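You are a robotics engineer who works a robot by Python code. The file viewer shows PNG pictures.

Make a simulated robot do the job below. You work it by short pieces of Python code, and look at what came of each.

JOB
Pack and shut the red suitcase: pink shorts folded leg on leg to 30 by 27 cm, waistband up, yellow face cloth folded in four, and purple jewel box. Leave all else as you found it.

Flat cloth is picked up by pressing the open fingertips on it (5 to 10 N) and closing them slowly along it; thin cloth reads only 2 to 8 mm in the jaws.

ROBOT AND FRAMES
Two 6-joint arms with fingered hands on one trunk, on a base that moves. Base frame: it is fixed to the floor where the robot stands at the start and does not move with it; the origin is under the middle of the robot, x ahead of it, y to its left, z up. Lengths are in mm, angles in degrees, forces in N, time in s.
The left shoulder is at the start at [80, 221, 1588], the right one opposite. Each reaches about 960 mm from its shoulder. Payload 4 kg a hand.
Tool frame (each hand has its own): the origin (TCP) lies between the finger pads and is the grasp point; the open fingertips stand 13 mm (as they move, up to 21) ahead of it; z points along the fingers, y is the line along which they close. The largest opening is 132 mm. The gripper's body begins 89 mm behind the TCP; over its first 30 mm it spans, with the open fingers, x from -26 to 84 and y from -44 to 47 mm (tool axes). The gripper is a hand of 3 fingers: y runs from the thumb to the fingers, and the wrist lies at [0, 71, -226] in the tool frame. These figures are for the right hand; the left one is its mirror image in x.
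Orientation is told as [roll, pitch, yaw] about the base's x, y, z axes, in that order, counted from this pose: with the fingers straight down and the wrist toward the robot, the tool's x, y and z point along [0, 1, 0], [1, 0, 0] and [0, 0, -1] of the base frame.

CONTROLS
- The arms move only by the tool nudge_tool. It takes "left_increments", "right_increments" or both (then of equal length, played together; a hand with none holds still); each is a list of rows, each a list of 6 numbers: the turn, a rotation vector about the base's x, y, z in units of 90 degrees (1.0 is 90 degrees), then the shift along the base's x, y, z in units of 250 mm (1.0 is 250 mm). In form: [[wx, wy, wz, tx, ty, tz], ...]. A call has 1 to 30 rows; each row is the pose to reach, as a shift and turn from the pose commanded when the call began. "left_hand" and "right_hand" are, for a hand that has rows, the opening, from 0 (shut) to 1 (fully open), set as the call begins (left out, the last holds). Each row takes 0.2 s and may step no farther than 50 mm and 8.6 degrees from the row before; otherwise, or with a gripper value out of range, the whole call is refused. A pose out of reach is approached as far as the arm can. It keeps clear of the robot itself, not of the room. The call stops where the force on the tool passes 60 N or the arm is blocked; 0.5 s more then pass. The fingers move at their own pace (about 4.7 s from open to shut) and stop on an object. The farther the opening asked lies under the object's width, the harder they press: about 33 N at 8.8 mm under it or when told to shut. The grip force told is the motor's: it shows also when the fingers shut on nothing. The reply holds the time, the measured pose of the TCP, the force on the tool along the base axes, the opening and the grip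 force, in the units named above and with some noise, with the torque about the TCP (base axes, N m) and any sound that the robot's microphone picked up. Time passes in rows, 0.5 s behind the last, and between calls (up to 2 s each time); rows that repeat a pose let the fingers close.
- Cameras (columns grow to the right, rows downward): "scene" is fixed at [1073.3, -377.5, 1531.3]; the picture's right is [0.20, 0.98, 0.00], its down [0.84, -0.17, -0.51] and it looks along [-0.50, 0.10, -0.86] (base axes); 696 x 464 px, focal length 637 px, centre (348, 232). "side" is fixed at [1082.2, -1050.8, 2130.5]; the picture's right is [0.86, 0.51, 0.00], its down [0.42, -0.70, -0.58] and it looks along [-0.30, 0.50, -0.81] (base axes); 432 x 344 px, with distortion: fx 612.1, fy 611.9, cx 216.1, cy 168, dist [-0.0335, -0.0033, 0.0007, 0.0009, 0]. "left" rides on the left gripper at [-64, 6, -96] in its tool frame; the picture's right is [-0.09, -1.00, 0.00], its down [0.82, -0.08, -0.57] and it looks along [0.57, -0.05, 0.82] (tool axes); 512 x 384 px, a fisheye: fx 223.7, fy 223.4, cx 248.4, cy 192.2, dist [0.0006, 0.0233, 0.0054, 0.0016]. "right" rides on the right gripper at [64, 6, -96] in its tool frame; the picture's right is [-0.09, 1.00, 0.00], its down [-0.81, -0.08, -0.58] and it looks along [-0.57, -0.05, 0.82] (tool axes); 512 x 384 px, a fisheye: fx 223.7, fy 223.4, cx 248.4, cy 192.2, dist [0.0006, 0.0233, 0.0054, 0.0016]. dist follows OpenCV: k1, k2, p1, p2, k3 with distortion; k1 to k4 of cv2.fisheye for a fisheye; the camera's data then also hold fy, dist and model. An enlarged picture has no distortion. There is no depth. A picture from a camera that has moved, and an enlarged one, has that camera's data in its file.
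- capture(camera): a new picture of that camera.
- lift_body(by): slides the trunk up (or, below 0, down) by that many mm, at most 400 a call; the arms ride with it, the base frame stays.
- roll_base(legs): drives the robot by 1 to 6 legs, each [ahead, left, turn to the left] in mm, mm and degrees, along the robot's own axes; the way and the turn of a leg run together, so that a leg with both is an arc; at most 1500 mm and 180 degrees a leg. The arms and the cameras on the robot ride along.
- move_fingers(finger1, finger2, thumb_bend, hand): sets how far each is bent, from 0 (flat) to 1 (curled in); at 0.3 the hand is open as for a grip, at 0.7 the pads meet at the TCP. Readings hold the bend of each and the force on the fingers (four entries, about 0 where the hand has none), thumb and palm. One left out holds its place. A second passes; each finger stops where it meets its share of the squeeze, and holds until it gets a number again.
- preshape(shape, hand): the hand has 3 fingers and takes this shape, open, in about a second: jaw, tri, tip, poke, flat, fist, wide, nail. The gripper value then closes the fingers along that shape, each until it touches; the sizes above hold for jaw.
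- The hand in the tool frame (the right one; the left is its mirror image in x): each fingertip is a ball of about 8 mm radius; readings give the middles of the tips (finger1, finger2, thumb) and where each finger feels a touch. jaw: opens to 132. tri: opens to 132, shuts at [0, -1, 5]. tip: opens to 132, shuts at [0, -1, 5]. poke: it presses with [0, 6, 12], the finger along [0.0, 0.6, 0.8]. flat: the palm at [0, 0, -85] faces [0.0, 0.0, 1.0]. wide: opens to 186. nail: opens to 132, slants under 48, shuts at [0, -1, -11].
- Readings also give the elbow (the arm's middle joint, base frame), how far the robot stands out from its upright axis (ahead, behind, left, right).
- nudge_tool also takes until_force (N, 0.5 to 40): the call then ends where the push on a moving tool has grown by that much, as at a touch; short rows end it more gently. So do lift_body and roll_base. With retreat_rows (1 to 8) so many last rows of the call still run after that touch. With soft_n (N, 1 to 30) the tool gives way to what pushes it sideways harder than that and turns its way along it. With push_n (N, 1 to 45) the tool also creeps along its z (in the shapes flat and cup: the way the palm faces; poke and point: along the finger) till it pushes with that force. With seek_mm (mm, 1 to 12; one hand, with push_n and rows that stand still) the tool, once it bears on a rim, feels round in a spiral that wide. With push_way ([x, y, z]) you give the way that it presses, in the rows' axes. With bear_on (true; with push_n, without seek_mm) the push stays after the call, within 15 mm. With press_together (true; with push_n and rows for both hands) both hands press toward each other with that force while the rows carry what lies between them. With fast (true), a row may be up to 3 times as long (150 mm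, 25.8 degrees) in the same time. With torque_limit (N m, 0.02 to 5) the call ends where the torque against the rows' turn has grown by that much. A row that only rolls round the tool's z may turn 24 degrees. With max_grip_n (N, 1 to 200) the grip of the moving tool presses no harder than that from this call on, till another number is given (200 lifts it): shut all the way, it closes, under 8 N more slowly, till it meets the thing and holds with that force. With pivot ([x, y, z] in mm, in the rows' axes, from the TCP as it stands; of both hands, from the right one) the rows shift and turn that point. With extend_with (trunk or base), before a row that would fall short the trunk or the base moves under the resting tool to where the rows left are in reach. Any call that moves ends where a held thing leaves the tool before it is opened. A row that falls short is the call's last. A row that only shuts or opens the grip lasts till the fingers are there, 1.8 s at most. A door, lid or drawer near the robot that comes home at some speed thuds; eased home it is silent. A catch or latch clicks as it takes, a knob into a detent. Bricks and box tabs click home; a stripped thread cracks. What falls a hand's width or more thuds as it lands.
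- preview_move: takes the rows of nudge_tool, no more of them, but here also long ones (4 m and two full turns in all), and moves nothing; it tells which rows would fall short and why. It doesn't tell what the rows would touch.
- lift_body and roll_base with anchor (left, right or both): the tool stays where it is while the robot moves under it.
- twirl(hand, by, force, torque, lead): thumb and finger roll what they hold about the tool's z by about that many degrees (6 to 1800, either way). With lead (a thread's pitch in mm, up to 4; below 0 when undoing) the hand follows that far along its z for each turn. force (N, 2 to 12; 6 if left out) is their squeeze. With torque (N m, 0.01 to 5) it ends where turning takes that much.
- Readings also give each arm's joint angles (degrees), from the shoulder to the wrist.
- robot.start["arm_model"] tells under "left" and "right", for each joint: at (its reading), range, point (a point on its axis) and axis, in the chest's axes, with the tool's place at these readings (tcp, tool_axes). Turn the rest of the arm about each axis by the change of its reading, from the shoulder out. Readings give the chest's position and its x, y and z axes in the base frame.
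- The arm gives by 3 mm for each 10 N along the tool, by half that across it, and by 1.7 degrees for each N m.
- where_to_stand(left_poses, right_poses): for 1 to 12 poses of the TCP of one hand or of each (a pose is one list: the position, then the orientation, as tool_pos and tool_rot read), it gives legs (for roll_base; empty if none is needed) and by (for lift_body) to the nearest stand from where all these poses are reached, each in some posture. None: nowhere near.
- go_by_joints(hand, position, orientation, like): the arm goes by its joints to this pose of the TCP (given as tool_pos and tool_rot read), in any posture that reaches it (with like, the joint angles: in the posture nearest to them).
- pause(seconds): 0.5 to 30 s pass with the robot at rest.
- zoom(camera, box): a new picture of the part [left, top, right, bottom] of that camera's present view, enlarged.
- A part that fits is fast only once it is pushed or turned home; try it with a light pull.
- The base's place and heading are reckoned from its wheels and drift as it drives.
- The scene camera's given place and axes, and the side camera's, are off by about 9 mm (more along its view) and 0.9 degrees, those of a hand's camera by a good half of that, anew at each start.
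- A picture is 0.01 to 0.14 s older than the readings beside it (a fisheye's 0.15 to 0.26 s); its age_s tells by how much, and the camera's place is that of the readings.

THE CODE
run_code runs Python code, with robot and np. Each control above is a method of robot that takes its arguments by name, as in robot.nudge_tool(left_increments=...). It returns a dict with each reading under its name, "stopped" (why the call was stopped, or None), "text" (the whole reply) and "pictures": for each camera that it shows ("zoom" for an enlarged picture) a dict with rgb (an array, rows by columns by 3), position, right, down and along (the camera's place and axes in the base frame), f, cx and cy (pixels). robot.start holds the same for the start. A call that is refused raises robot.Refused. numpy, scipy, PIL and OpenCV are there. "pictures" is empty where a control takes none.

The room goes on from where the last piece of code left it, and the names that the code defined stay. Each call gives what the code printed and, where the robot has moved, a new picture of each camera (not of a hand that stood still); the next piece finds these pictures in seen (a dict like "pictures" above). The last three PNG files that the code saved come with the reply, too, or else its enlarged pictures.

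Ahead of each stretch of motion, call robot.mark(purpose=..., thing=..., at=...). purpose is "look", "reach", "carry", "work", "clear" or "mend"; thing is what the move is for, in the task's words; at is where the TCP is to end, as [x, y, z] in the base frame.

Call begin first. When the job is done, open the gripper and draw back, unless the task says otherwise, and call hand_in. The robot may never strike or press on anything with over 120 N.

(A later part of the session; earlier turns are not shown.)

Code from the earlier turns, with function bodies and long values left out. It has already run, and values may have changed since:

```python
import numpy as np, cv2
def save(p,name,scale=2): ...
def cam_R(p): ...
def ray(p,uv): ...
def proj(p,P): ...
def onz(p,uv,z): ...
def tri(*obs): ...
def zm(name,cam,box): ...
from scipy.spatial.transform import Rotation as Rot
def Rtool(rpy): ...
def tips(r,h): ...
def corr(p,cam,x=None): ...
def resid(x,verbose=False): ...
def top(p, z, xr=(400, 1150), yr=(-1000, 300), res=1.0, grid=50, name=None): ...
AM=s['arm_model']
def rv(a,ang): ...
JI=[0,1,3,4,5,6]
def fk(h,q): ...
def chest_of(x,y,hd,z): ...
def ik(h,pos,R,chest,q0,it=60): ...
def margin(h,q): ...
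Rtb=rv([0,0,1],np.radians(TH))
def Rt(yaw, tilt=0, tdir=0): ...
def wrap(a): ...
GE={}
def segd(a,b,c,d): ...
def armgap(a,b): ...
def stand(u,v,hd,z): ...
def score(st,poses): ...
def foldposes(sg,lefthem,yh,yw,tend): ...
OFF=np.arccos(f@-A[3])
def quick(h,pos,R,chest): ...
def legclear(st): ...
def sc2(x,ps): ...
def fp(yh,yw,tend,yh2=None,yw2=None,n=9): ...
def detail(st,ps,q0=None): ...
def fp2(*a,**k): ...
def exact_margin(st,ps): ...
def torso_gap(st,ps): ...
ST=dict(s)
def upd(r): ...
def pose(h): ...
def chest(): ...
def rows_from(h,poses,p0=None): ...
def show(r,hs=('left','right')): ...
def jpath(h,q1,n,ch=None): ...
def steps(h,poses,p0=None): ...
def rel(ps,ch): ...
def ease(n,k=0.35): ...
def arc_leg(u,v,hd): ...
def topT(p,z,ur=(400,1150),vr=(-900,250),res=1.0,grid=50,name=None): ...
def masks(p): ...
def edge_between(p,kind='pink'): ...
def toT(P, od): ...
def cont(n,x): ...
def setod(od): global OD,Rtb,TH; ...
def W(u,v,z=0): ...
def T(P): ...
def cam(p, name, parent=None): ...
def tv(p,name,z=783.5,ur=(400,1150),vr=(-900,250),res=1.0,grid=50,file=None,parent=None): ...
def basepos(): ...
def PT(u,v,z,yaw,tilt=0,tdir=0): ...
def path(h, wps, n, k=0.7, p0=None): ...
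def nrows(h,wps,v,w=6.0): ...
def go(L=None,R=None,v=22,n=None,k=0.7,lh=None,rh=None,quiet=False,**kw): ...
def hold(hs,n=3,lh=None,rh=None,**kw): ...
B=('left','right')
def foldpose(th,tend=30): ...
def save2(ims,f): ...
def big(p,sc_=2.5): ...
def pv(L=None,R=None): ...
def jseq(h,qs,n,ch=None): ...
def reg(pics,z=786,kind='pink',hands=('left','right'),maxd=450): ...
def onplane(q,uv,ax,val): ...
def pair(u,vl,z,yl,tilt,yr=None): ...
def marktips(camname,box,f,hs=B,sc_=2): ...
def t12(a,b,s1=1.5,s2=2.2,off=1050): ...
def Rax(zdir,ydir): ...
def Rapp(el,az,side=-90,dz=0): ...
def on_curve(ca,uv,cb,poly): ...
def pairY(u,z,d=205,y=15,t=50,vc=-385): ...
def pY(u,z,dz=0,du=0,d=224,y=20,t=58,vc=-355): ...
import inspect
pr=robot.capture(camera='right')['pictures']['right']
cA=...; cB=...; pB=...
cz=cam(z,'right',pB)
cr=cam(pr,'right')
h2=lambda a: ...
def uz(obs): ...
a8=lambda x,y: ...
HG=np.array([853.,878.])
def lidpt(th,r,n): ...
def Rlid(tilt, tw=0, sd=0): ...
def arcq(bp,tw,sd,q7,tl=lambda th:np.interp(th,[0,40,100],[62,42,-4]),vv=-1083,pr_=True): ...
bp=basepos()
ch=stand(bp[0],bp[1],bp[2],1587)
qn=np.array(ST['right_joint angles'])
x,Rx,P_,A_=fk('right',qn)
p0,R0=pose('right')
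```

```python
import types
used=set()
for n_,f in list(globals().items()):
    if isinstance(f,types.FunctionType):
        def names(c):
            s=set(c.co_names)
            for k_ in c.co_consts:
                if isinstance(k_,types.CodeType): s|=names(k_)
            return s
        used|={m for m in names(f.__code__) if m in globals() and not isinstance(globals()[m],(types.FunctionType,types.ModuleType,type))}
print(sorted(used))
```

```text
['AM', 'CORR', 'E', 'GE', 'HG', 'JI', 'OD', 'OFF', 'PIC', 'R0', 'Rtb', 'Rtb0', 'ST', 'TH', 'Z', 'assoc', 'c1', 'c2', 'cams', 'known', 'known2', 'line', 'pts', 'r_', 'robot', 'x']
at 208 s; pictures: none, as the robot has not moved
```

```python
R0=np.array([[0,1,0],[1,0,0],[0,0,-1.]]).T
def sanity():
    ch_=stand(*basepos())
    for h in B:
        x_,Rx_,_,_=fk(h,np.array(ST[h+'_joint angles'])); p_,R_=pose(h)
        print(h,'fk err',(ch_[1]@x_+ch_[0]-p_).round(1),np.degrees(Rot.from_matrix(ch_[1]@Rx_@R_.T).magnitude()).round(1))
sanity()
print('cam along in tool',(pose('right')[1].T@np.array(pB['along'])).round(2))
for yaw,tl_ in ((180,-4),(0,50)): print(yaw,tl_,(Rtb.T@Rt(yaw,tl_,180)).T.round(2).tolist())
for tw,sd in ((0,0),(10,0),(-10,0),(0,15),(0,-15)):
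    for q7 in (170,-170):
        print('tw',tw,'sd',sd,'q7',q7); print('   ',arcq(bp,tw,sd,q7))
```

```text
left fk err [-4.7  1.1  2.8] 0.4
right fk err [-6.2  0.4  4.4] 0.4
cam along in tool [-0.57 -0.05  0.82]
180 -4 [[-0.0, -1.0, 0.0], [-1.0, 0.0, 0.07], [-0.07, 0.0, -1.0]]
0 50 [[0.0, 1.0, -0.0], [0.64, 0.0, 0.77], [0.77, -0.0, -0.64]]
tw 0 sd 0 q7 170
    [(100, 65, [-4, 54, 55, -2, -73, 172]), (85, 66, [-5, 31, 97, -4, -81, 172]), (70, 73, [-7, 10, 121, -6, -73, 172]), (55, 105, [-10, -14, 134, -12, -50, 172]), (40, 320, [-25, -32, 134, -51, -31, 172]), (25, 554, [-62, -30, 117, -91, -62, 172]), (12, 660, [-79, -18, 87, -100, -81, 172]), (0, 830, [-83, 11, 27, -104, -97, 172])]
tw 0 sd 0 q7 -170
    [(100, 23, [-4, 54, 55, -2, -73, -172]), (85, 22, [-5, 31, 97, -4, -80, -172]), (70, 15, [-7, 10, 122, -6, -73, -172]), (55, 0, [-10, -14, 133, -12, -50, -169]), (40, 0, [-16, -35, 129, -52, -20, -127]), (25, 0, [-28, -41, 113, -120, -32, -55]), (12, 0, [-43, -36, 90, -127, -58, -41]), (0, 0, [-54, -24, 60, -126, -80, -29])]
tw 10 sd 0 q7 170
    [(100, 124, [-5, 56, 52, -10, -73, 172]), (85, 119, [-7, 32, 95, -11, -82, 172]), (70, 131, [-9, 11, 121, -14, -75, 172]), (55, 184, [-13, -12, 134, -23, -55, 172]), (40, 387, [-30, -28, 134, -58, -44, 172]), (25, 572, [-60, -27, 118, -88, -66, 172]), (12, 680, [-75, -17, 90, -98, -83, 172]), (0, 911, [-79, 21, 10, -102, -94, 172])]
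tw 10 sd 0 q7 -170
    [(100, 0, [-5, 54, 54, -10, -74, -166]), (85, 0, [-7, 31, 96, -11, -81, -166]), (70, 0, [-9, 10, 121, -14, -74, -164]), (55, 0, [-13, -14, 133, -23, -52, -153]), (40, 0, [-20, -34, 129, -63, -30, -109]), (25, 0, [-33, -40, 113, -108, -42, -57]), (12, 0, [-50, -35, 90, -116, -66, -40]), (0, 0, [-60, -23, 60, -116, -85, -25])]
tw -10 sd 0 q7 170
    [(100, 6, [-3, 54, 55, 5, -73, 172]), (85, 12, [-4, 31, 97, 4, -81, 172]), (70, 12, [-5, 10, 122, 2, -73, 172]), (55, 16, [-8, -14, 134, 0, -49, 172]), (40, 120, [-12, -35, 130, -20, -15, 172]), (25, 0, [-21, -41, 113, 40, 22, 135]), (12, 0, [-34, -37, 91, 37, 49, 143]), (0, 0, [-45, -25, 60, 39, 73, 149])]
tw -10 sd 0 q7 -170
    [(100, 81, [-3, 55, 54, 5, -73, -172]), (85, 76, [-4, 31, 96, 4, -81, -172]), (70, 76, [-5, 10, 121, 2, -73, -172]), (55, 71, [-8, -14, 134, 0, -49, -172]), (40, 0, [-12, -35, 129, -22, -14, -165]), (25, 214, [-14, -43, 117, 25, 16, -172]), (12, 216, [-26, -40, 96, 28, 43, -172]), (0, 209, [-40, -29, 67, 35, 69, -172])]
tw 0 sd 15 q7 170
    [(100, 61, [-9, 55, 51, -17, -72, 172]), (85, 53, [-12, 32, 94, -20, -80, 172]), (70, 76, [-16, 11, 118, -25, -74, 172]), (55, 160, [-23, -10, 130, -39, -59, 172]), (40, 354, [-40, -23, 127, -71, -55, 172]), (25, 504, [-61, -22, 109, -91, -72, 172]), (12, 619, [-72, -10, 77, -99, -86, 172]), (0, 783, [-74, 14, 25, -102, -97, 172])]
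tw 0 sd 15 q7 -170
    [(100, 27, [-9, 55, 52, -17, -73, -172]), (85, 34, [-12, 32, 94, -20, -80, -172]), (70, 11, [-15, 11, 119, -25, -74, -172]), (55, 0, [-22, -12, 130, -39, -57, -158]), (40, 0, [-33, -30, 125, -74, -46, -116]), (25, 0, [-48, -35, 110, -99, -61, -82]), (12, 0, [-62, -30, 87, -105, -80, -64]), (0, 0, [-70, -17, 56, -105, -94, -45])]
tw 0 sd -15 q7 170
    [(100, 70, [1, 54, 55, 13, -72, 172]), (85, 78, [1, 31, 96, 13, -79, 172]), (70, 66, [2, 9, 121, 14, -71, 172]), (55, 20, [3, -15, 132, 19, -48, 172]), (40, 0, [4, -35, 128, 58, -19, 133]), (25, 0, [8, -41, 112, 133, -27, 54]), (12, 0, [13, -37, 90, 146, -50, 35]), (0, 0, [18, -24, 59, 149, -73, 25])]
tw 0 sd -15 q7 -170
    [(100, 17, [1, 53, 55, 13, -72, -172]), (85, 10, [1, 30, 96, 13, -79, -172]), (70, 21, [2, 9, 121, 14, -71, -172]), (55, 67, [3, -14, 133, 19, -49, -172]), (40, 295, [13, -32, 131, 58, -29, -172]), (25, 532, [47, -31, 113, 95, -60, -172]), (12, 645, [64, -19, 83, 103, -80, -172]), (0, 814, [67, 7, 26, 107, -95, -172])]
at 208 s; pictures: none, as the robot has not moved
```

```python
TL=lambda th:np.interp(th,[0,25,60,100],[68,52,26,-4])
def lidpose(th,r=374,n=9,tw=10,sd=0,vv=-1083,tl=None):
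    u_,z_=lidpt(th,r,n); R_=Rlid(TL(th) if tl is None else tl,tw,sd); return W(u_,vv,z_)-4.5*R_[:,2],R_
def pvfull(R):
    return '\n'.join(l for l in robot.preview_move(right_increments=rows_from('right',R))['text'].split('\n') if 'fingertips' not in l)[:900]
pre=lidpose(100,r=412)
def turnpath(n,k=0.5,lift=0):
    p_,R_=pose('right'); out=[]
    for s in ease(n,k):
        yaw=170*s; tl=66+(-4-66)*np.interp(s,[0,1],[0,1])
        Rg=Rt(yaw,tl,180); out.append([s,Rg])
    dR=pre[1]@out[-1][1].T; w_=Rot.from_matrix(dR).as_rotvec()
    return [(p_+(pre[0]-p_)*s+np.array([0,0,lift*np.sin(np.pi*s)]),Rot.from_rotvec(w_*s).as_matrix()@Rg) for s,Rg in out],np.degrees(np.linalg.norm(w_))
tp,er=turnpath(10,0); print('end mismatch',er, T(pre[0]))
for tw in (10,14):
    seq=tp+[lidpose(th,tw=tw) for th in (100,90,80,70,60,52,45,40,35,30,25,20,15,10,5,0,-1)]
    print(tw,pvfull(seq))
    q=np.array(ST['right_joint angles']); ch=stand(*basepos())
    for p_,R_ in seq:
        q,e,PP=ik('right',p_,R_,ch,q,150); print('  ',T(p_).round(),round(e),q[JI].round().astype(int),'elbow',T(PP[2]).round(),'wrist',T(PP[-1]).round())
```

```text
end mismatch 8.909749415028723e-15 [  933.72022311 -1083.          1286.66699887]
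10 every row is in reach
   [  841. -1083.  1280.] 0 [  -8   24  106  -14 -111  -11] elbow [  400. -1102.  1262.] wrist [  706. -1076.  1390.]
   [  851. -1083.  1281.] 0 [ -10   29  100  -26 -114  -28] elbow [  425. -1092.  1279.] wrist [  729. -1069.  1403.]
   [  862. -1083.  1281.] 0 [ -11   33   95  -35 -112  -46] elbow [  444. -1083.  1294.] wrist [  751. -1063.  1414.]
   [  872. -1083.  1282.] 0 [ -12   36   89  -42 -108  -64] elbow [  460. -1077.  1308.] wrist [  774. -1059.  1424.]
   [  882. -1083.  1283.] 0 [ -12   39   85  -45 -102  -81] elbow [  472. -1074.  1320.] wrist [  795. -1057.  1431.]
   [  892. -1083.  1284.] 0 [-12  41  81 -45 -95 -98] elbow [  484. -1074.  1332.] wrist [  818. -1058.  1439.]
   [  903. -1083.  1284.] 0 [ -11   44   77  -40  -89 -114] elbow [  497. -1077.  1346.] wrist [  841. -1061.  1445.]
   [  913. -1083.  1285.] 0 [  -9   47   72  -32  -83 -132] elbow [  511. -1082.  1363.] wrist [  865. -1065.  1451.]
   [  923. -1083.  1286.] 0 [  -7   52   65  -22  -80 -149] elbow [  529. -1089.  1387.] wrist [  891. -1071.  1457.]
   [  934. -1083.  1287.] 0 [  -5   58   54   -9  -77 -166] elbow [  550. -1099.  1423.] wrist [  920. -1079.  1460.]
   [  927. -1083.  1249.] 0 [  -5   55   54  -10  -74 -166] elbow [  539. -1099.  1402.] wrist [  914. -1079.  1423.]
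   [  862. -1083.  1256.] 0 [  -6   38   85  -10  -82 -166] elbow [  475. -1101.  1319.] wrist [  826. -1079.  1427.]
   [  796. -1083.  1252.] 0 [  -7   25  106  -12  -81 -166] elbow [  404. -1105.  1264.] wrist [  738. -1079.  1416.]
   [  732. -1083.  1237.] 0 [  -9   11  121  -14  -75 -164] elbow [  319. -1112.  1226.] wrist [  653. -1079.  1392.]
   [  672. -1083.  1210.] 0 [ -11   -5  131  -18  -63 -159] elbow [  218. -1127.  1211.] wrist [  574. -1079.  1354.]
   [  627. -1083.  1182.] 0 [ -14  -18  134  -26  -49 -150] elbow [  135. -1146.  1219.] wrist [  515. -1079.  1315.]
   [  592. -1083.  1152.] 0 [ -17  -28  133  -41  -36 -133] elbow [   75. -1169.  1239.] wrist [  468. -1079.  1274.]
   [  569. -1083.  1129.] 0 [ -20  -34  130  -59  -31 -113] elbow [   46. -1188.  1255.] wrist [  438. -1079.  1242.]
   [  549. -1083.  1103.] 0 [-24 -38 125 -83 -31 -88] elbow [   30. -1209.  1268.] wrist [  410. -1079.  1208.]
   [  530. -1083.  1076.] 0 [ -30  -40  119 -101  -36  -67] elbow [   28. -1230.  1275.] wrist [  385. -1079.  1171.]
   [  514. -1083.  1047.] 0 [ -36  -40  111 -112  -46  -54] elbow [   39. -1251.  1277.] wrist [  363. -1079.  1133.]
   [  501. -1083.  1017.] 0 [ -43  -39  103 -116  -56  -46] elbow [   61. -1267.  1272.] wrist [  345. -1079.  1094.]
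   [  490. -1083.   986.] 0 [ -50  -36   93 -117  -67  -41] elbow [   90. -1274.  1263.] wrist [  331. -1079.  1054.]
   [  482. -1083.   954.] 0 [ -58  -32   82 -116  -78  -35] elbow [  122. -1269.  1250.] wrist [  319. -1079.  1014.]
   [  477. -1083.   921.] 0 [ -63  -27   68 -115  -87  -29] elbow [  152. -1247.  1236.] wrist [  311. -1079.   972.]
   [  475. -1083.   889.] 0 [ -66  -19   50 -114  -96  -20] elbow [  179. -1204.  1220.] wrist [  306. -1079.   930.]
   [  475. -1083.   882.] 0 [ -67  -17   47 -113  -97  -19] elbow [  183. -1195.  1218.] wrist [  306. -1079.   923.]
14 every row is in reach
   [  841. -1083.  1280.] 0 [  -8   24  106  -14 -111  -11] elbow [  400. -1102.  1262.] wrist [  706. -1076.  1390.]
   [  851. -1083.  1281.] 0 [ -10   29  100  -26 -114  -28] elbow [  425. -1092.  1279.] wrist [  729. -1069.  1403.]
   [  862. -1083.  1281.] 0 [ -11   33   95  -35 -112  -46] elbow [  444. -1083.  1294.] wrist [  751. -1063.  1414.]
   [  872. -1083.  1282.] 0 [ -12   36   89  -42 -108  -64] elbow [  460. -1077.  1308.] wrist [  774. -1059.  1424.]
   [  882. -1083.  1283.] 0 [ -12   39   85  -45 -102  -81] elbow [  472. -1074.  1320.] wrist [  795. -1057.  1431.]
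   [  892. -1083.  1284.] 0 [-12  41  81 -45 -95 -98] elbow [  484. -1074.  1332.] wrist [  818. -1058.  1439.]
   [  903. -1083.  1284.] 0 [ -11   44   77  -40  -89 -114] elbow [  497. -1077.  1346.] wrist [  841. -1061.  1445.]
   [  913. -1083.  1285.] 0 [  -9   47   72  -32  -83 -132] elbow [  511. -1082.  1363.] wrist [  865. -1065.  1451.]
   [  923. -1083.  1286.] 0 [  -7   52   65  -22  -80 -149] elbow [  529. -1089.  1387.] wrist [  891. -1071.  1457.]
   [  934. -1083.  1287.] 0 [  -5   58   54   -9  -77 -166] elbow [  550. -1099.  1423.] wrist [  920. -1079.  1460.]
   [  927. -1083.  1249.] 0 [  -6   55   54  -12  -75 -161] elbow [  540. -1097.  1404.] wrist [  914. -1077.  1423.]
   [  862. -1083.  1256.] 0 [  -7   39   85  -13  -82 -163] elbow [  476. -1099.  1320.] wrist [  826. -1077.  1427.]
   [  796. -1083.  1252.] 0 [  -8   25  106  -15  -82 -162] elbow [  405. -1103.  1265.] wrist [  739. -1077.  1416.]
   [  732. -1083.  1237.] 0 [ -10   11  121  -17  -76 -160] elbow [  320. -1110.  1227.] wrist [  654. -1077.  1392.]
   [  672. -1083.  1210.] 0 [ -12   -5  131  -22  -64 -154] elbow [  220. -1126.  1211.] wrist [  574. -1077.  1354.]
   [  627. -1083.  1182.] 0 [ -15  -18  134  -30  -51 -144] elbow [  137. -1147.  1219.] wrist [  515. -1077.  1315.]
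   [  592. -1083.  1152.] 0 [ -19  -28  133  -45  -39 -127] elbow [   78. -1172.  1238.] wrist [  468. -1077.  1274.]
   [  569. -1083.  1129.] 0 [ -22  -34  130  -62  -35 -108] elbow [   50. -1192.  1254.] wrist [  438. -1077.  1242.]
   [  549. -1083.  1103.] 0 [-26 -37 125 -82 -35 -85] elbow [   35. -1213.  1267.] wrist [  410. -1077.  1208.]
   [  530. -1083.  1076.] 0 [-31 -40 119 -98 -40 -66] elbow [   34. -1235.  1274.] wrist [  385. -1077.  1172.]
   [  514. -1083.  1047.] 0 [ -38  -40  111 -108  -49  -54] elbow [   45. -1256.  1275.] wrist [  363. -1077.  1133.]
   [  501. -1083.  1017.] 0 [ -45  -39  103 -112  -60  -46] elbow [   67. -1271.  1271.] wrist [  345. -1077.  1095.]
   [  490. -1083.   986.] 0 [ -52  -36   93 -113  -70  -39] elbow [   96. -1277.  1262.] wrist [  331. -1077.  1055.]
   [  482. -1083.   954.] 0 [ -59  -32   82 -112  -80  -34] elbow [  127. -1270.  1249.] wrist [  319. -1077.  1014.]
   [  477. -1083.   921.] 0 [ -65  -26   68 -111  -89  -27] elbow [  156. -1247.  1235.] wrist [  311. -1077.   972.]
   [  475. -1083.   889.] 0 [ -68  -18   50 -110  -97  -18] elbow [  182. -1203.  1220.] wrist [  306. -1077.   930.]
   [  475. -1083.   882.] 0 [ -68  -17   47 -110  -98  -16] elbow [  186. -1194.  1218.] wrist [  306. -1077.   923.]
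at 208 s; pictures: scene, side
```

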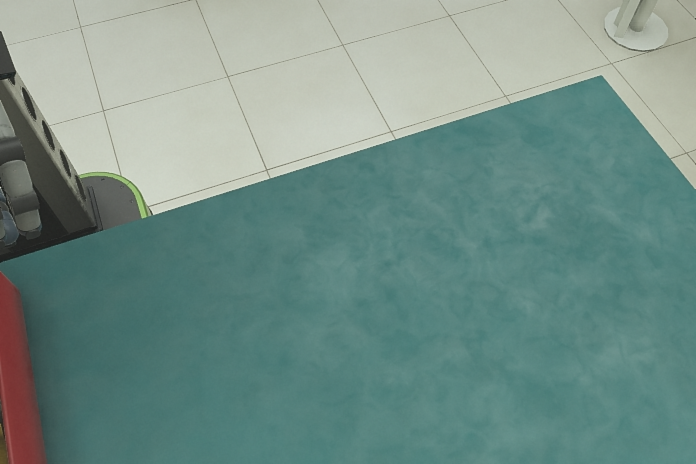

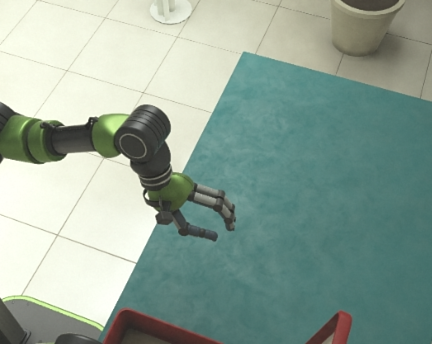

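```python
def turnpath(n,k=0.4):
    p_,R_=pose('right'); out=[]
    for s in ease(n,k):
        out.append((p_+(pre[0]-p_)*s,Rt(170*s,66-70*s**1.15,180)))
    w_=Rot.from_matrix(pre[1]@out[-1][1].T).as_rotvec()
    return [(p,Rot.from_rotvec(w_*s).as_matrix()@Rg) for (p,Rg),s in zip(out,ease(n,k))]
tp=turnpath(27); print(steps('right',tp)); t_=pvfull(tp); print(t_)
if t_.startswith('every row') and steps('right',tp)[1]<8.55:
    robot.mark(purpose='reach',thing='red suitcase',at=[float(a) for a in lidpose(100)[0]])
    r=upd(robot.nudge_tool(right_increments=rows_from('right',tp),right_hand=0.2)); show(r,('right',))
    pC=robot.capture(camera='right')['pictures']['right']; cC=cam(pC,'right')
    zC=robot.zoom(camera='right',box=[195,110,305,220])['pictures']['zoom']; czC=cam(zC,'right',pC)
    save2([big(pC,2)],'a.png'); save2([big(zC,2)],'b.png')
```

```text
(np.float64(4.6), np.float64(8.2))
every row is in reach
t 213.7 stopped: None | base [289.8, -873.1, 8.8] chest z 1587.1
  right T [  933.6 -1083.3  1288.1] rot [0.6, -4.2, 179.1] F [-0.6, -0.2, 0.2] open 25.2 grip 0.1 ff [0.0, 0.0, 0.0, 0.0, 0.0, 0.0] tips [[11.8, 21.6, 5.1], [-11.9, 21.7, 5.2], [0.6, -22.1, 4.3]] q [-5.4, 57.0, 0.0, 57.2, -9.5, -79.5, -166.2]
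at 214 s; pictures: scene, right, side, a.png, b.png
```

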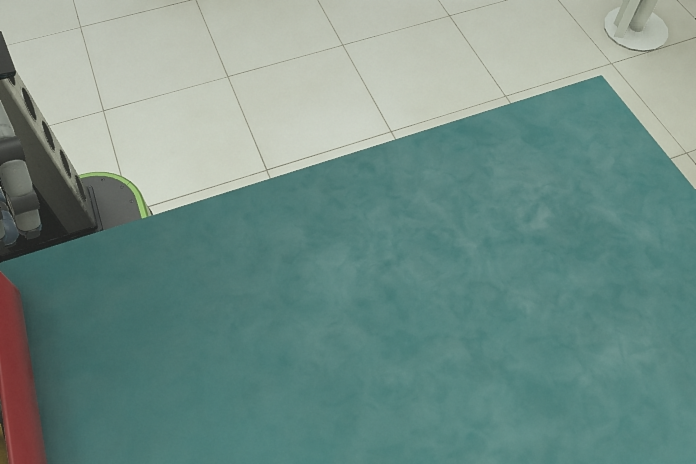

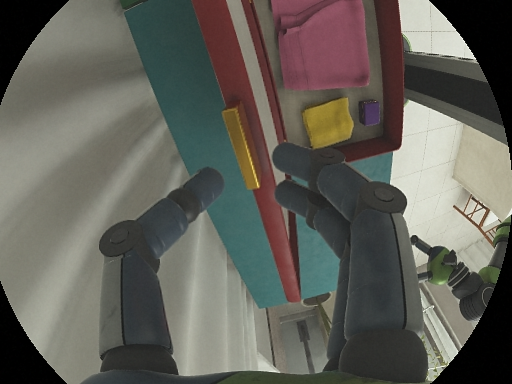

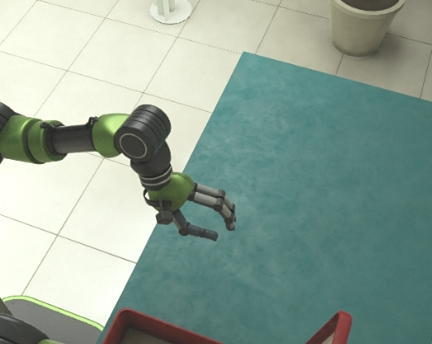

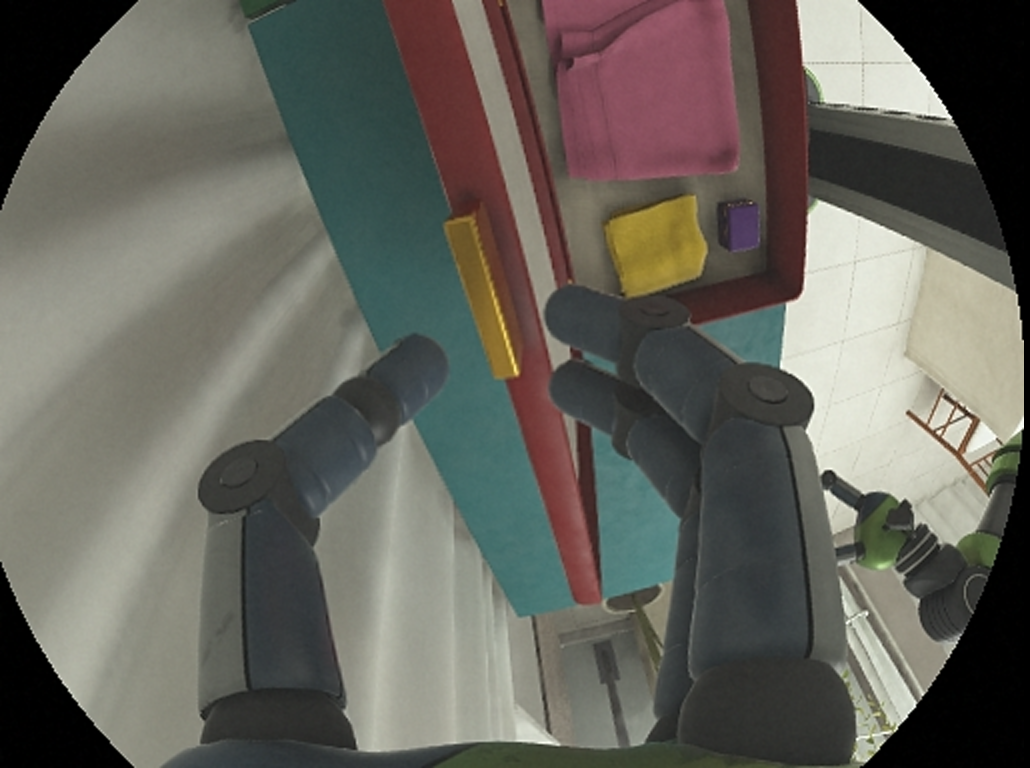

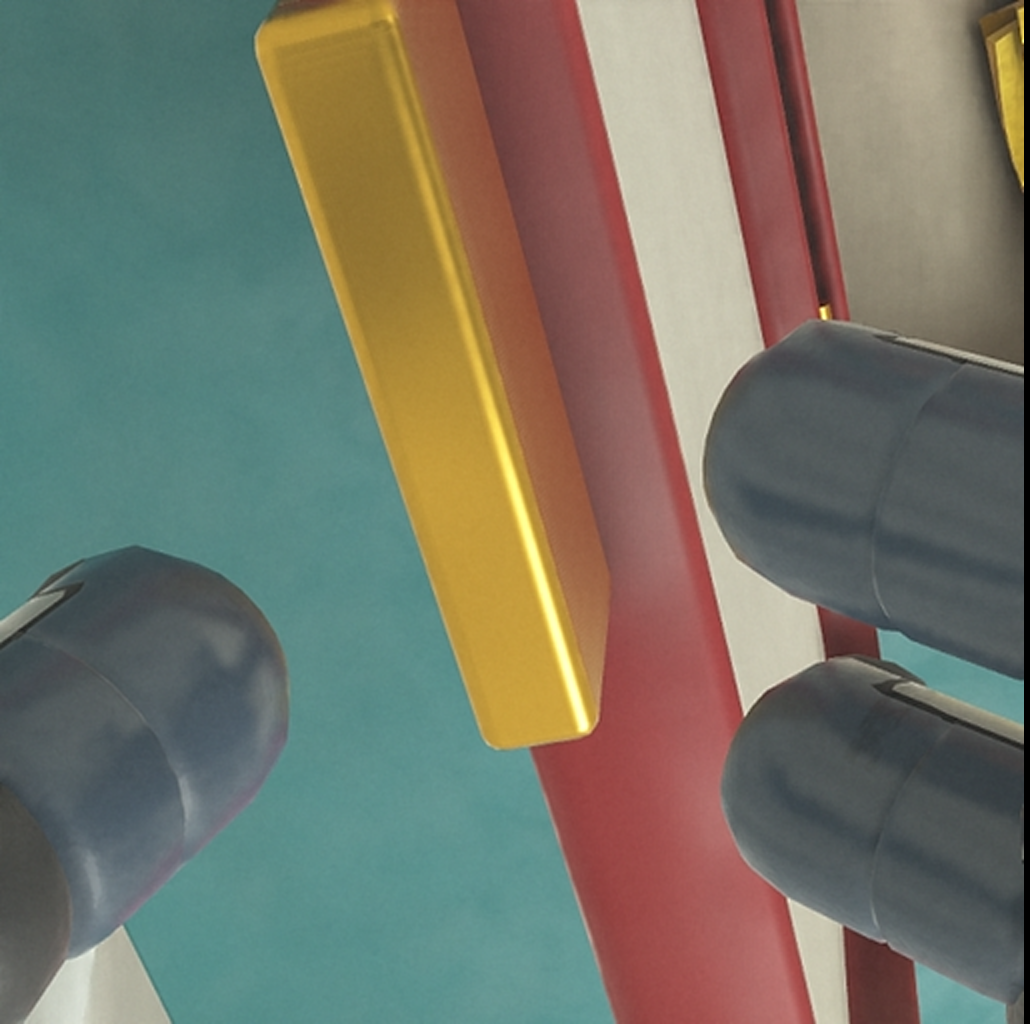

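```python
for nm,px in (('backR',(254,33)),('frontR',(408,8)),('frontL',(602,735)),('backL',(488,752))):
    print(nm,np.round(onz(czC,h2(px),1252),1))
print('frontL',tri((czC,h2((598,735))),(cz,h2((617,255))),(cA,[427.6,110.1])))
print('frontR',tri((czC,h2((400,12))),(cz,h2((637,853))),(cA,[412.6,173.3])))
print('tab base frontL',tri((czC,h2((611,585))),(cz,h2((380,262)))))
print('rim edge',uz([(czC,h2((660,370))),(cA,a8(170,400)),(cz,h2((330,540)))]))
print('wall back edge at z1227',np.round(onz(czC,h2((570,870)),1227),1),' front edge at z1230',np.round(onz(czC,h2((790,900)),1230),1))
zD=robot.zoom(camera='right',box=[330,60,430,160])['pictures']['zoom']; czD=cam(zD,'right',pC)
save2([big(zD,2)],'a.png')
a_=np.asarray(pr['rgb'])[240:320,150:300]; save2([cv2.resize(a_.astype(np.uint8),None,fx=7,fy=7,interpolation=cv2.INTER_CUBIC)],'b.png')
```

```text
backR [[  938.5 -1115.9  1252. ]]
frontR [[  928.4 -1114.6  1252. ]]
frontL [[  929.7 -1055.5  1252. ]]
backL [[  939.1 -1056.8  1252. ]]
frontL (array([  929.6, -1055.4,  1251.8]), [0.4, 0.7, 0.7])
frontR (array([  928.7, -1113.7,  1252.2]), [0.9, 1.0, 1.5])
tab base frontL (array([  926.1, -1055.7,  1229. ]), [0.2, 0.2])
rim edge (array([ 917.4, 1224.2]), [0.5, 0.7, 0.8])
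wall back edge at z1227 [[  937.9 -1023.7  1227. ]]  front edge at z1230 [[  917.1 -1015.1  1230. ]]
at 214 s; pictures: a.png, b.png
```

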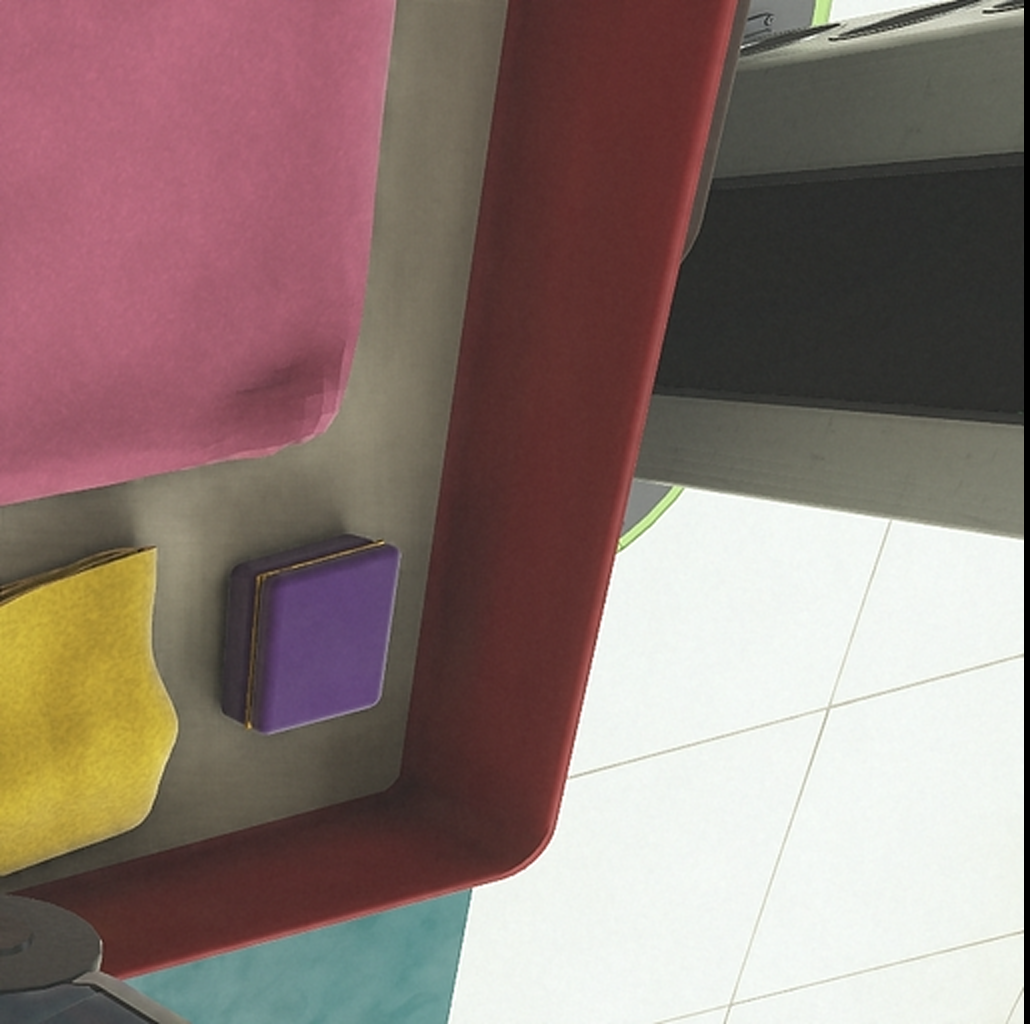

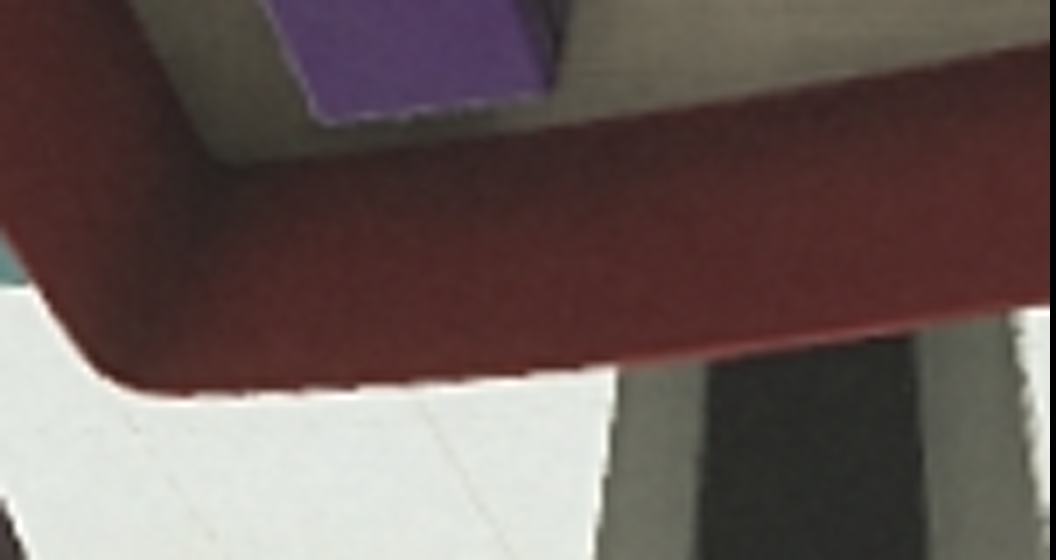

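```python
b7=lambda x,y:[150+(x+.5)/7-.5,240+(y+.5)/7-.5]
print('cams',cr['position'].round(),cC['position'].round())
print('front-left rim corner',tri((czD,h2((538,860))),(cr,b7(110,385))))
print('front rim on z877',np.round(onz(czD,[h2((560,810)),h2((640,440)),h2((680,262))],877),1),np.round(onz(cr,[b7(200,396),b7(600,367),b7(1030,306)],877),1))
print('floor front edge z786',np.round(onz(czD,[h2((402,770)),h2((460,350)),h2((505,10))],786),1),np.round(onz(cr,[b7(260,163),b7(600,118),b7(1030,45)],786),1))
zE=robot.zoom(camera='right',box=[360,0,440,80])['pictures']['zoom']; czE=cam(zE,'right',pC)
save2([big(zE,2)],'a.png')
for z_ in (820,835,850,865): print(z_,np.round(onz(czD,[h2((706,205)),h2((748,5)),h2((683,262))],z_)))
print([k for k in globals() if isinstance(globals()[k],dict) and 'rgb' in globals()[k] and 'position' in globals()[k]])
```

```text
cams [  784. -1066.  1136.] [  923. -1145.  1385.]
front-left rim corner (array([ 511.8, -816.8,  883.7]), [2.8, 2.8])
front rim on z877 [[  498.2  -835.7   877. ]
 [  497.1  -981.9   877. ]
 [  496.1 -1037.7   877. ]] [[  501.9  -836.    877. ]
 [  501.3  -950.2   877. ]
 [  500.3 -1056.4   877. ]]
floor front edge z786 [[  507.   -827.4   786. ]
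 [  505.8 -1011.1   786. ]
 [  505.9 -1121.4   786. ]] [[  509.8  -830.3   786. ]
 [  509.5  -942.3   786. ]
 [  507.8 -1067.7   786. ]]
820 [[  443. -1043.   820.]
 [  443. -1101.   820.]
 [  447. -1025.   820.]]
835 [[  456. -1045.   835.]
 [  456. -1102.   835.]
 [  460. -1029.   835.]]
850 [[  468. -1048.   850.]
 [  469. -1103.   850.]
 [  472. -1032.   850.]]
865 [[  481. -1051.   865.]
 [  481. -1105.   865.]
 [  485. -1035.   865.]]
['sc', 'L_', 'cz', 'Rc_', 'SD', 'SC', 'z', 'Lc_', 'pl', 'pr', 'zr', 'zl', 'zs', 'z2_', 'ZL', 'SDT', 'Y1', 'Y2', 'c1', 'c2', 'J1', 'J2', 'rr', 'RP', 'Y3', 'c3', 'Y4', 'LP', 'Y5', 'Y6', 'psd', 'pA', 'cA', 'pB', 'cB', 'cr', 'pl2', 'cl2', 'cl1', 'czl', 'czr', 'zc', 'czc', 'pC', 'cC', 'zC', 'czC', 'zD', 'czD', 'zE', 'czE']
at 214 s; pictures: a.png
```

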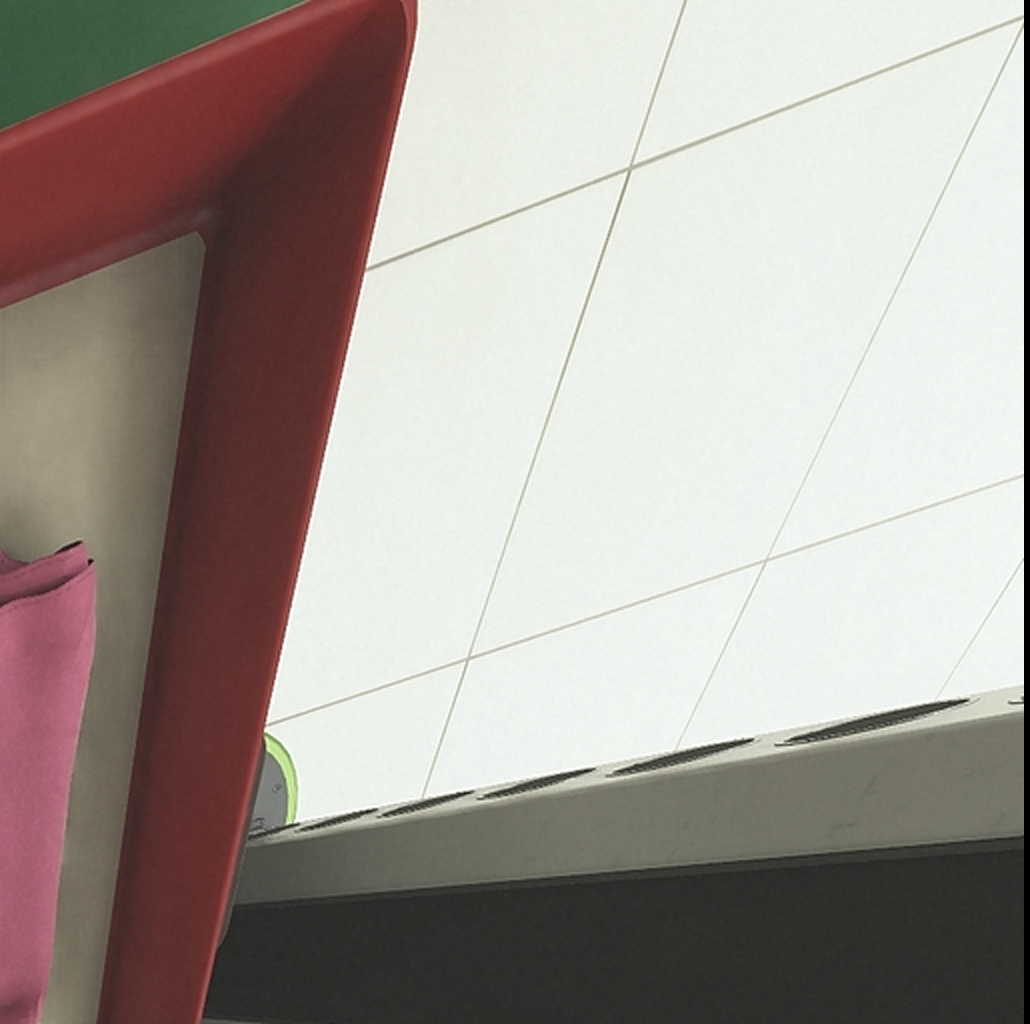

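```python
HG=np.array([853.,881.])
TL=lambda th:np.interp(th,[-5,0,25,60,100.4],[70,68,52,26,-4])
def lidpose(th,r=369,n=13,tw=10,sd=0,vv=-1085,tl=None):
    u_,z_=lidpt(th,r,n); R_=Rlid(TL(th) if tl is None else tl,tw,sd); return W(u_,vv,z_)-4.5*R_[:,2],R_
g_=lidpose(100.4); print(T(g_[0]))
robot.mark(purpose='reach',thing='red suitcase',at=[float(a) for a in g_[0]])
r=go(R=[g_],n=5)
if r['stopped'] is None:
    r=hold(('right',),n=3,rh=0.0,max_grip_n=10)
    pD=robot.capture(camera='right')['pictures']['right']; cD=cam(pD,'right')
    zF=robot.zoom(camera='right',box=[190,120,310,240])['pictures']['zoom']
    save2([big(zF,2)],'a.png'); print(r['text'])
```

```text
[  932.71189785 -1085.          1246.08016207]
t 215.5 stopped: None | base [289.8, -873.1, 8.8] chest z 1587.1
  right T [  932.4 -1084.2  1245.9] rot [0.7, -3.8, 179.1] F [-0.2, -1.2, 0.1] open 25.2 grip 0.1 ff [0.0, 0.1, 0.0, 0.0, 0.1, 0.1] tips [[11.8, 21.6, 5.1], [-11.9, 21.7, 5.2], [0.6, -22.1, 4.3]] q [-5.4, 53.9, 0.0, 56.0, -9.9, -74.8, -165.4]
t 217.5 stopped: None | base [289.8, -873.1, 8.8] chest z 1587.1
  right T [  932.  -1084.6  1245.6] rot [0.7, -3.8, 179.2] F [1.0, 1.0, 1.4] open 4.9 grip 9.9 ff [4.2, 5.9, 0.1, 0.0, 10.9, 0.0] tips [[12.4, 9.2, 5.0], [-10.8, 12.4, 5.8], [-0.3, -11.9, 4.6]] q [-5.4, 53.8, 0.0, 56.2, -9.7, -74.9, -165.6]
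clock: 217.5
left_tool_pos: [789.3, -570.1, 1136.6]
left_tool_rot: [-26.0, -50.3, 41.4]
left_ft_force: [1.4, 0.0, 0.6]
left_mean force: [1.42, 0.01, 0.69]
left_moment: [-0.07, 0.21, 0.03]
left_opening: 32.8
left_gripper_force: 0.0
left_shape: jaw
left_bend: [0.6, 0.6, 0.6]
left_finger forces: [0.0, 0.0, 0.1, 0.1, 0.0, 0.0]
left_fingertips: [[-11.9, 23.7, 4.8], [12.0, 23.8, 5.2], [0.5, -25.4, 4.2]]
left_joint angles: [4.8, -7.9, 0.0, 123.1, 14.2, -99.2, 13.2]
left_elbow: [321.0, -647.0, 1211.0]
right_tool_pos: [1101.3, -920.2, 1245.6]
right_tool_rot: [0.7, -3.8, 179.2]
right_ft_force: [1.0, 1.0, 1.4]
right_mean force: [0.26, -0.35, 0.44]
right_moment: [0.08, 0.02, 0.06]
right_opening: 4.9
right_gripper_force: 9.9
right_shape: jaw
right_bend: [0.7, 0.67, 0.69]
right_finger forces: [4.2, 5.9, 0.1, 0.0, 10.9, 0.0]
right_fingertips: [[12.4, 9.2, 5.0], [-10.8, 12.4, 5.8], [-0.3, -11.9, 4.6]]
right_touch: [[11.3, 2.7, 5.8], [-12.1, 6.7, 5.5], [0.7, -6.0, 3.8]]
right_joint angles: [-5.4, 53.8, 0.0, 56.2, -9.7, -74.9, -165.6]
right_elbow: [718.0, -1000.0, 1396.0]
right joints allow a turn about the tool's z of: [50.0, 0.0]
trunk travel left (down, up): [-840.0, 0.0]
robot x, y, heading: [289.8, -873.1, 8.8]
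stands out: [860.0, 290.0, 300.0, 300.0]
chest position: [293.9, -873.3, 1587.1]
chest axes: [[0.9879, 0.155, -0.003], [-0.155, 0.9879, -0.0004], [0.0029, 0.0009, 1.0]]
at 218 s; pictures: scene, right, side, a.png
```

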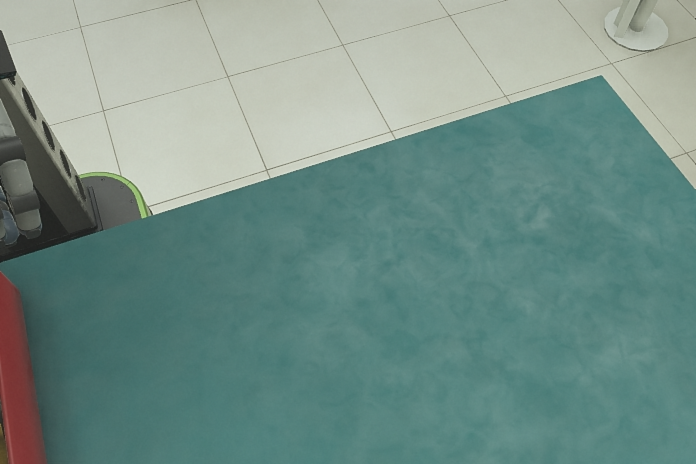

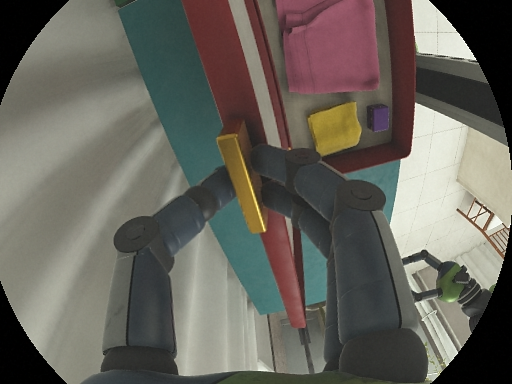

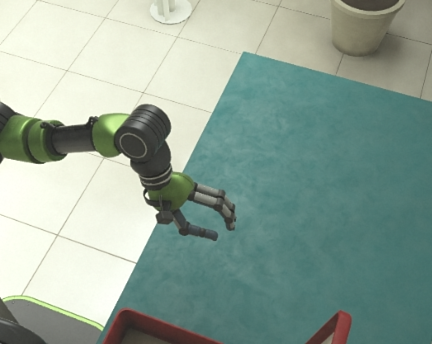

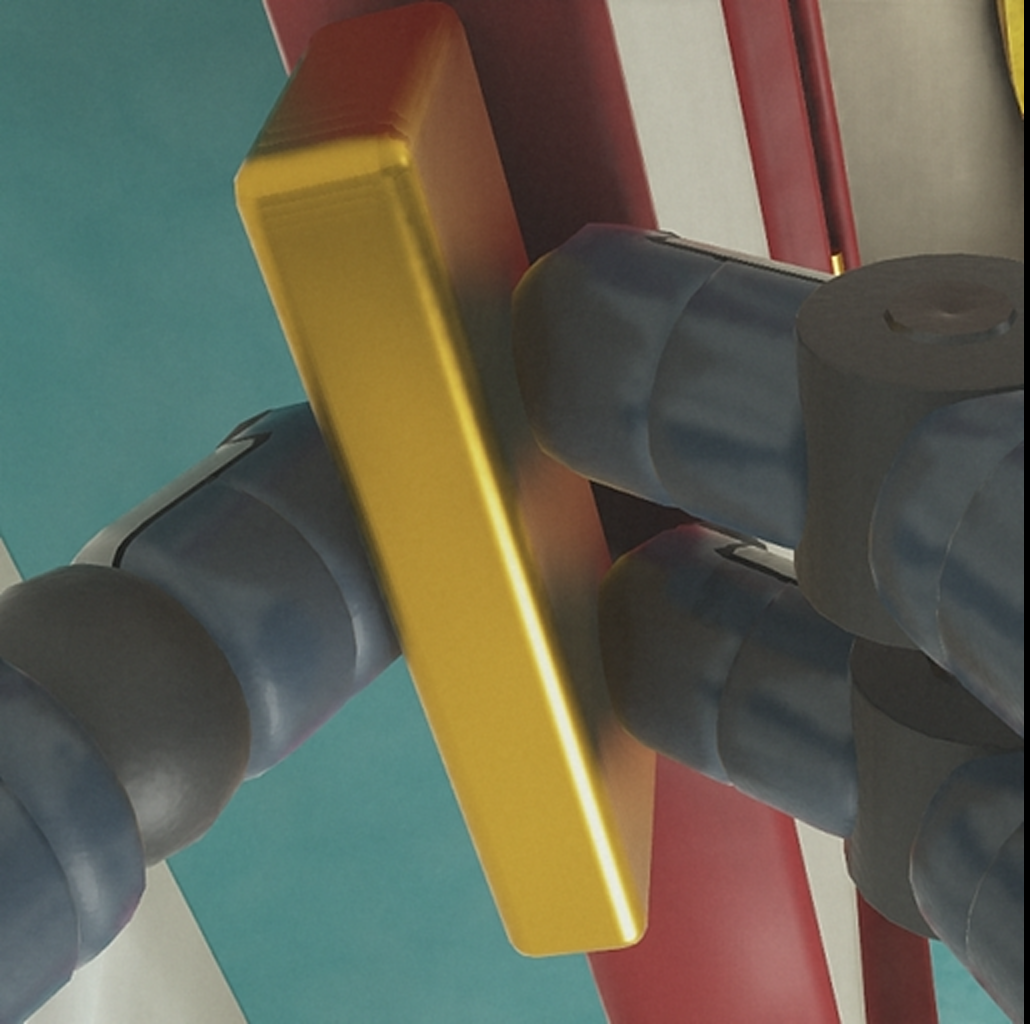

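```python
def lidstate():
    p_,R_=pose('right'); c_=T(p_+4.5*R_[:,2]); d_=c_[[0,2]]-HG; rr_=np.sqrt(d_@d_-13**2); th_=np.degrees(np.arctan2(d_[1],-d_[0])-np.arctan2(13,rr_))
    F=np.array(ST['right_ft_force'])@Rtb; a=np.radians(th_); print('lid %.1f r %.1f v %.1f  F radial %.1f normal %.1f v %.1f'%(th_,rr_,c_[1],F[[0,2]]@[-np.cos(a),np.sin(a)],F[[0,2]]@[np.sin(a),np.cos(a)],F[1]),'touch',ST.get('right_touch')); return th_,rr_
lidstate()
seq=[lidpose(100.4+(60-100.4)*s) for s in ease(14,0.6)]; print(steps('right',seq))
robot.mark(purpose='work',thing='red suitcase',at=[float(a) for a in lidpose(0)[0]])
r=upd(robot.nudge_tool(right_increments=rows_from('right',seq))); show(r,('right',)); lidstate()
pE=robot.capture(camera='right')['pictures']['right']; cE=cam(pE,'right')
zF=robot.zoom(camera='right',box=[190,120,310,240])['pictures']['zoom']
save2([big(pE,2)],'a.png'); save2([big(zF,2)],'b.png')
```

```text
lid 100.3 r 368.4 v -1084.6  F radial 1.6 normal 0.9 v 0.8 touch [[11.3, 2.7, 5.8], [-12.1, 6.7, 5.5], [0.7, -6.0, 3.8]]
(np.float64(24.3), np.float64(2.8))
t 220.8 stopped: None | base [289.8, -873.1, 8.8] chest z 1587.1
  right T [  677.5 -1082.7  1209.9] rot [-4.5, 25.4, 178.7] F [1.4, 5.9, -5.9] open 4.8 grip 10.1 ff [5.0, 5.5, 0.1, 0.0, 9.5, 0.0] tips [[12.7, 9.9, 4.8], [-12.4, 13.7, 6.0], [0.5, -10.9, 4.6]] q [-11.4, -5.0, 0.0, 131.5, -18.2, -63.1, -159.5]
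lid 59.9 r 368.1 v -1082.7  F radial -6.3 normal -0.9 v 5.6 touch [[10.8, 3.3, 4.4], [-11.6, 8.1, 4.5], [1.0, -4.2, 4.0]]
at 221 s; pictures: scene, right, side, a.png, b.png
```

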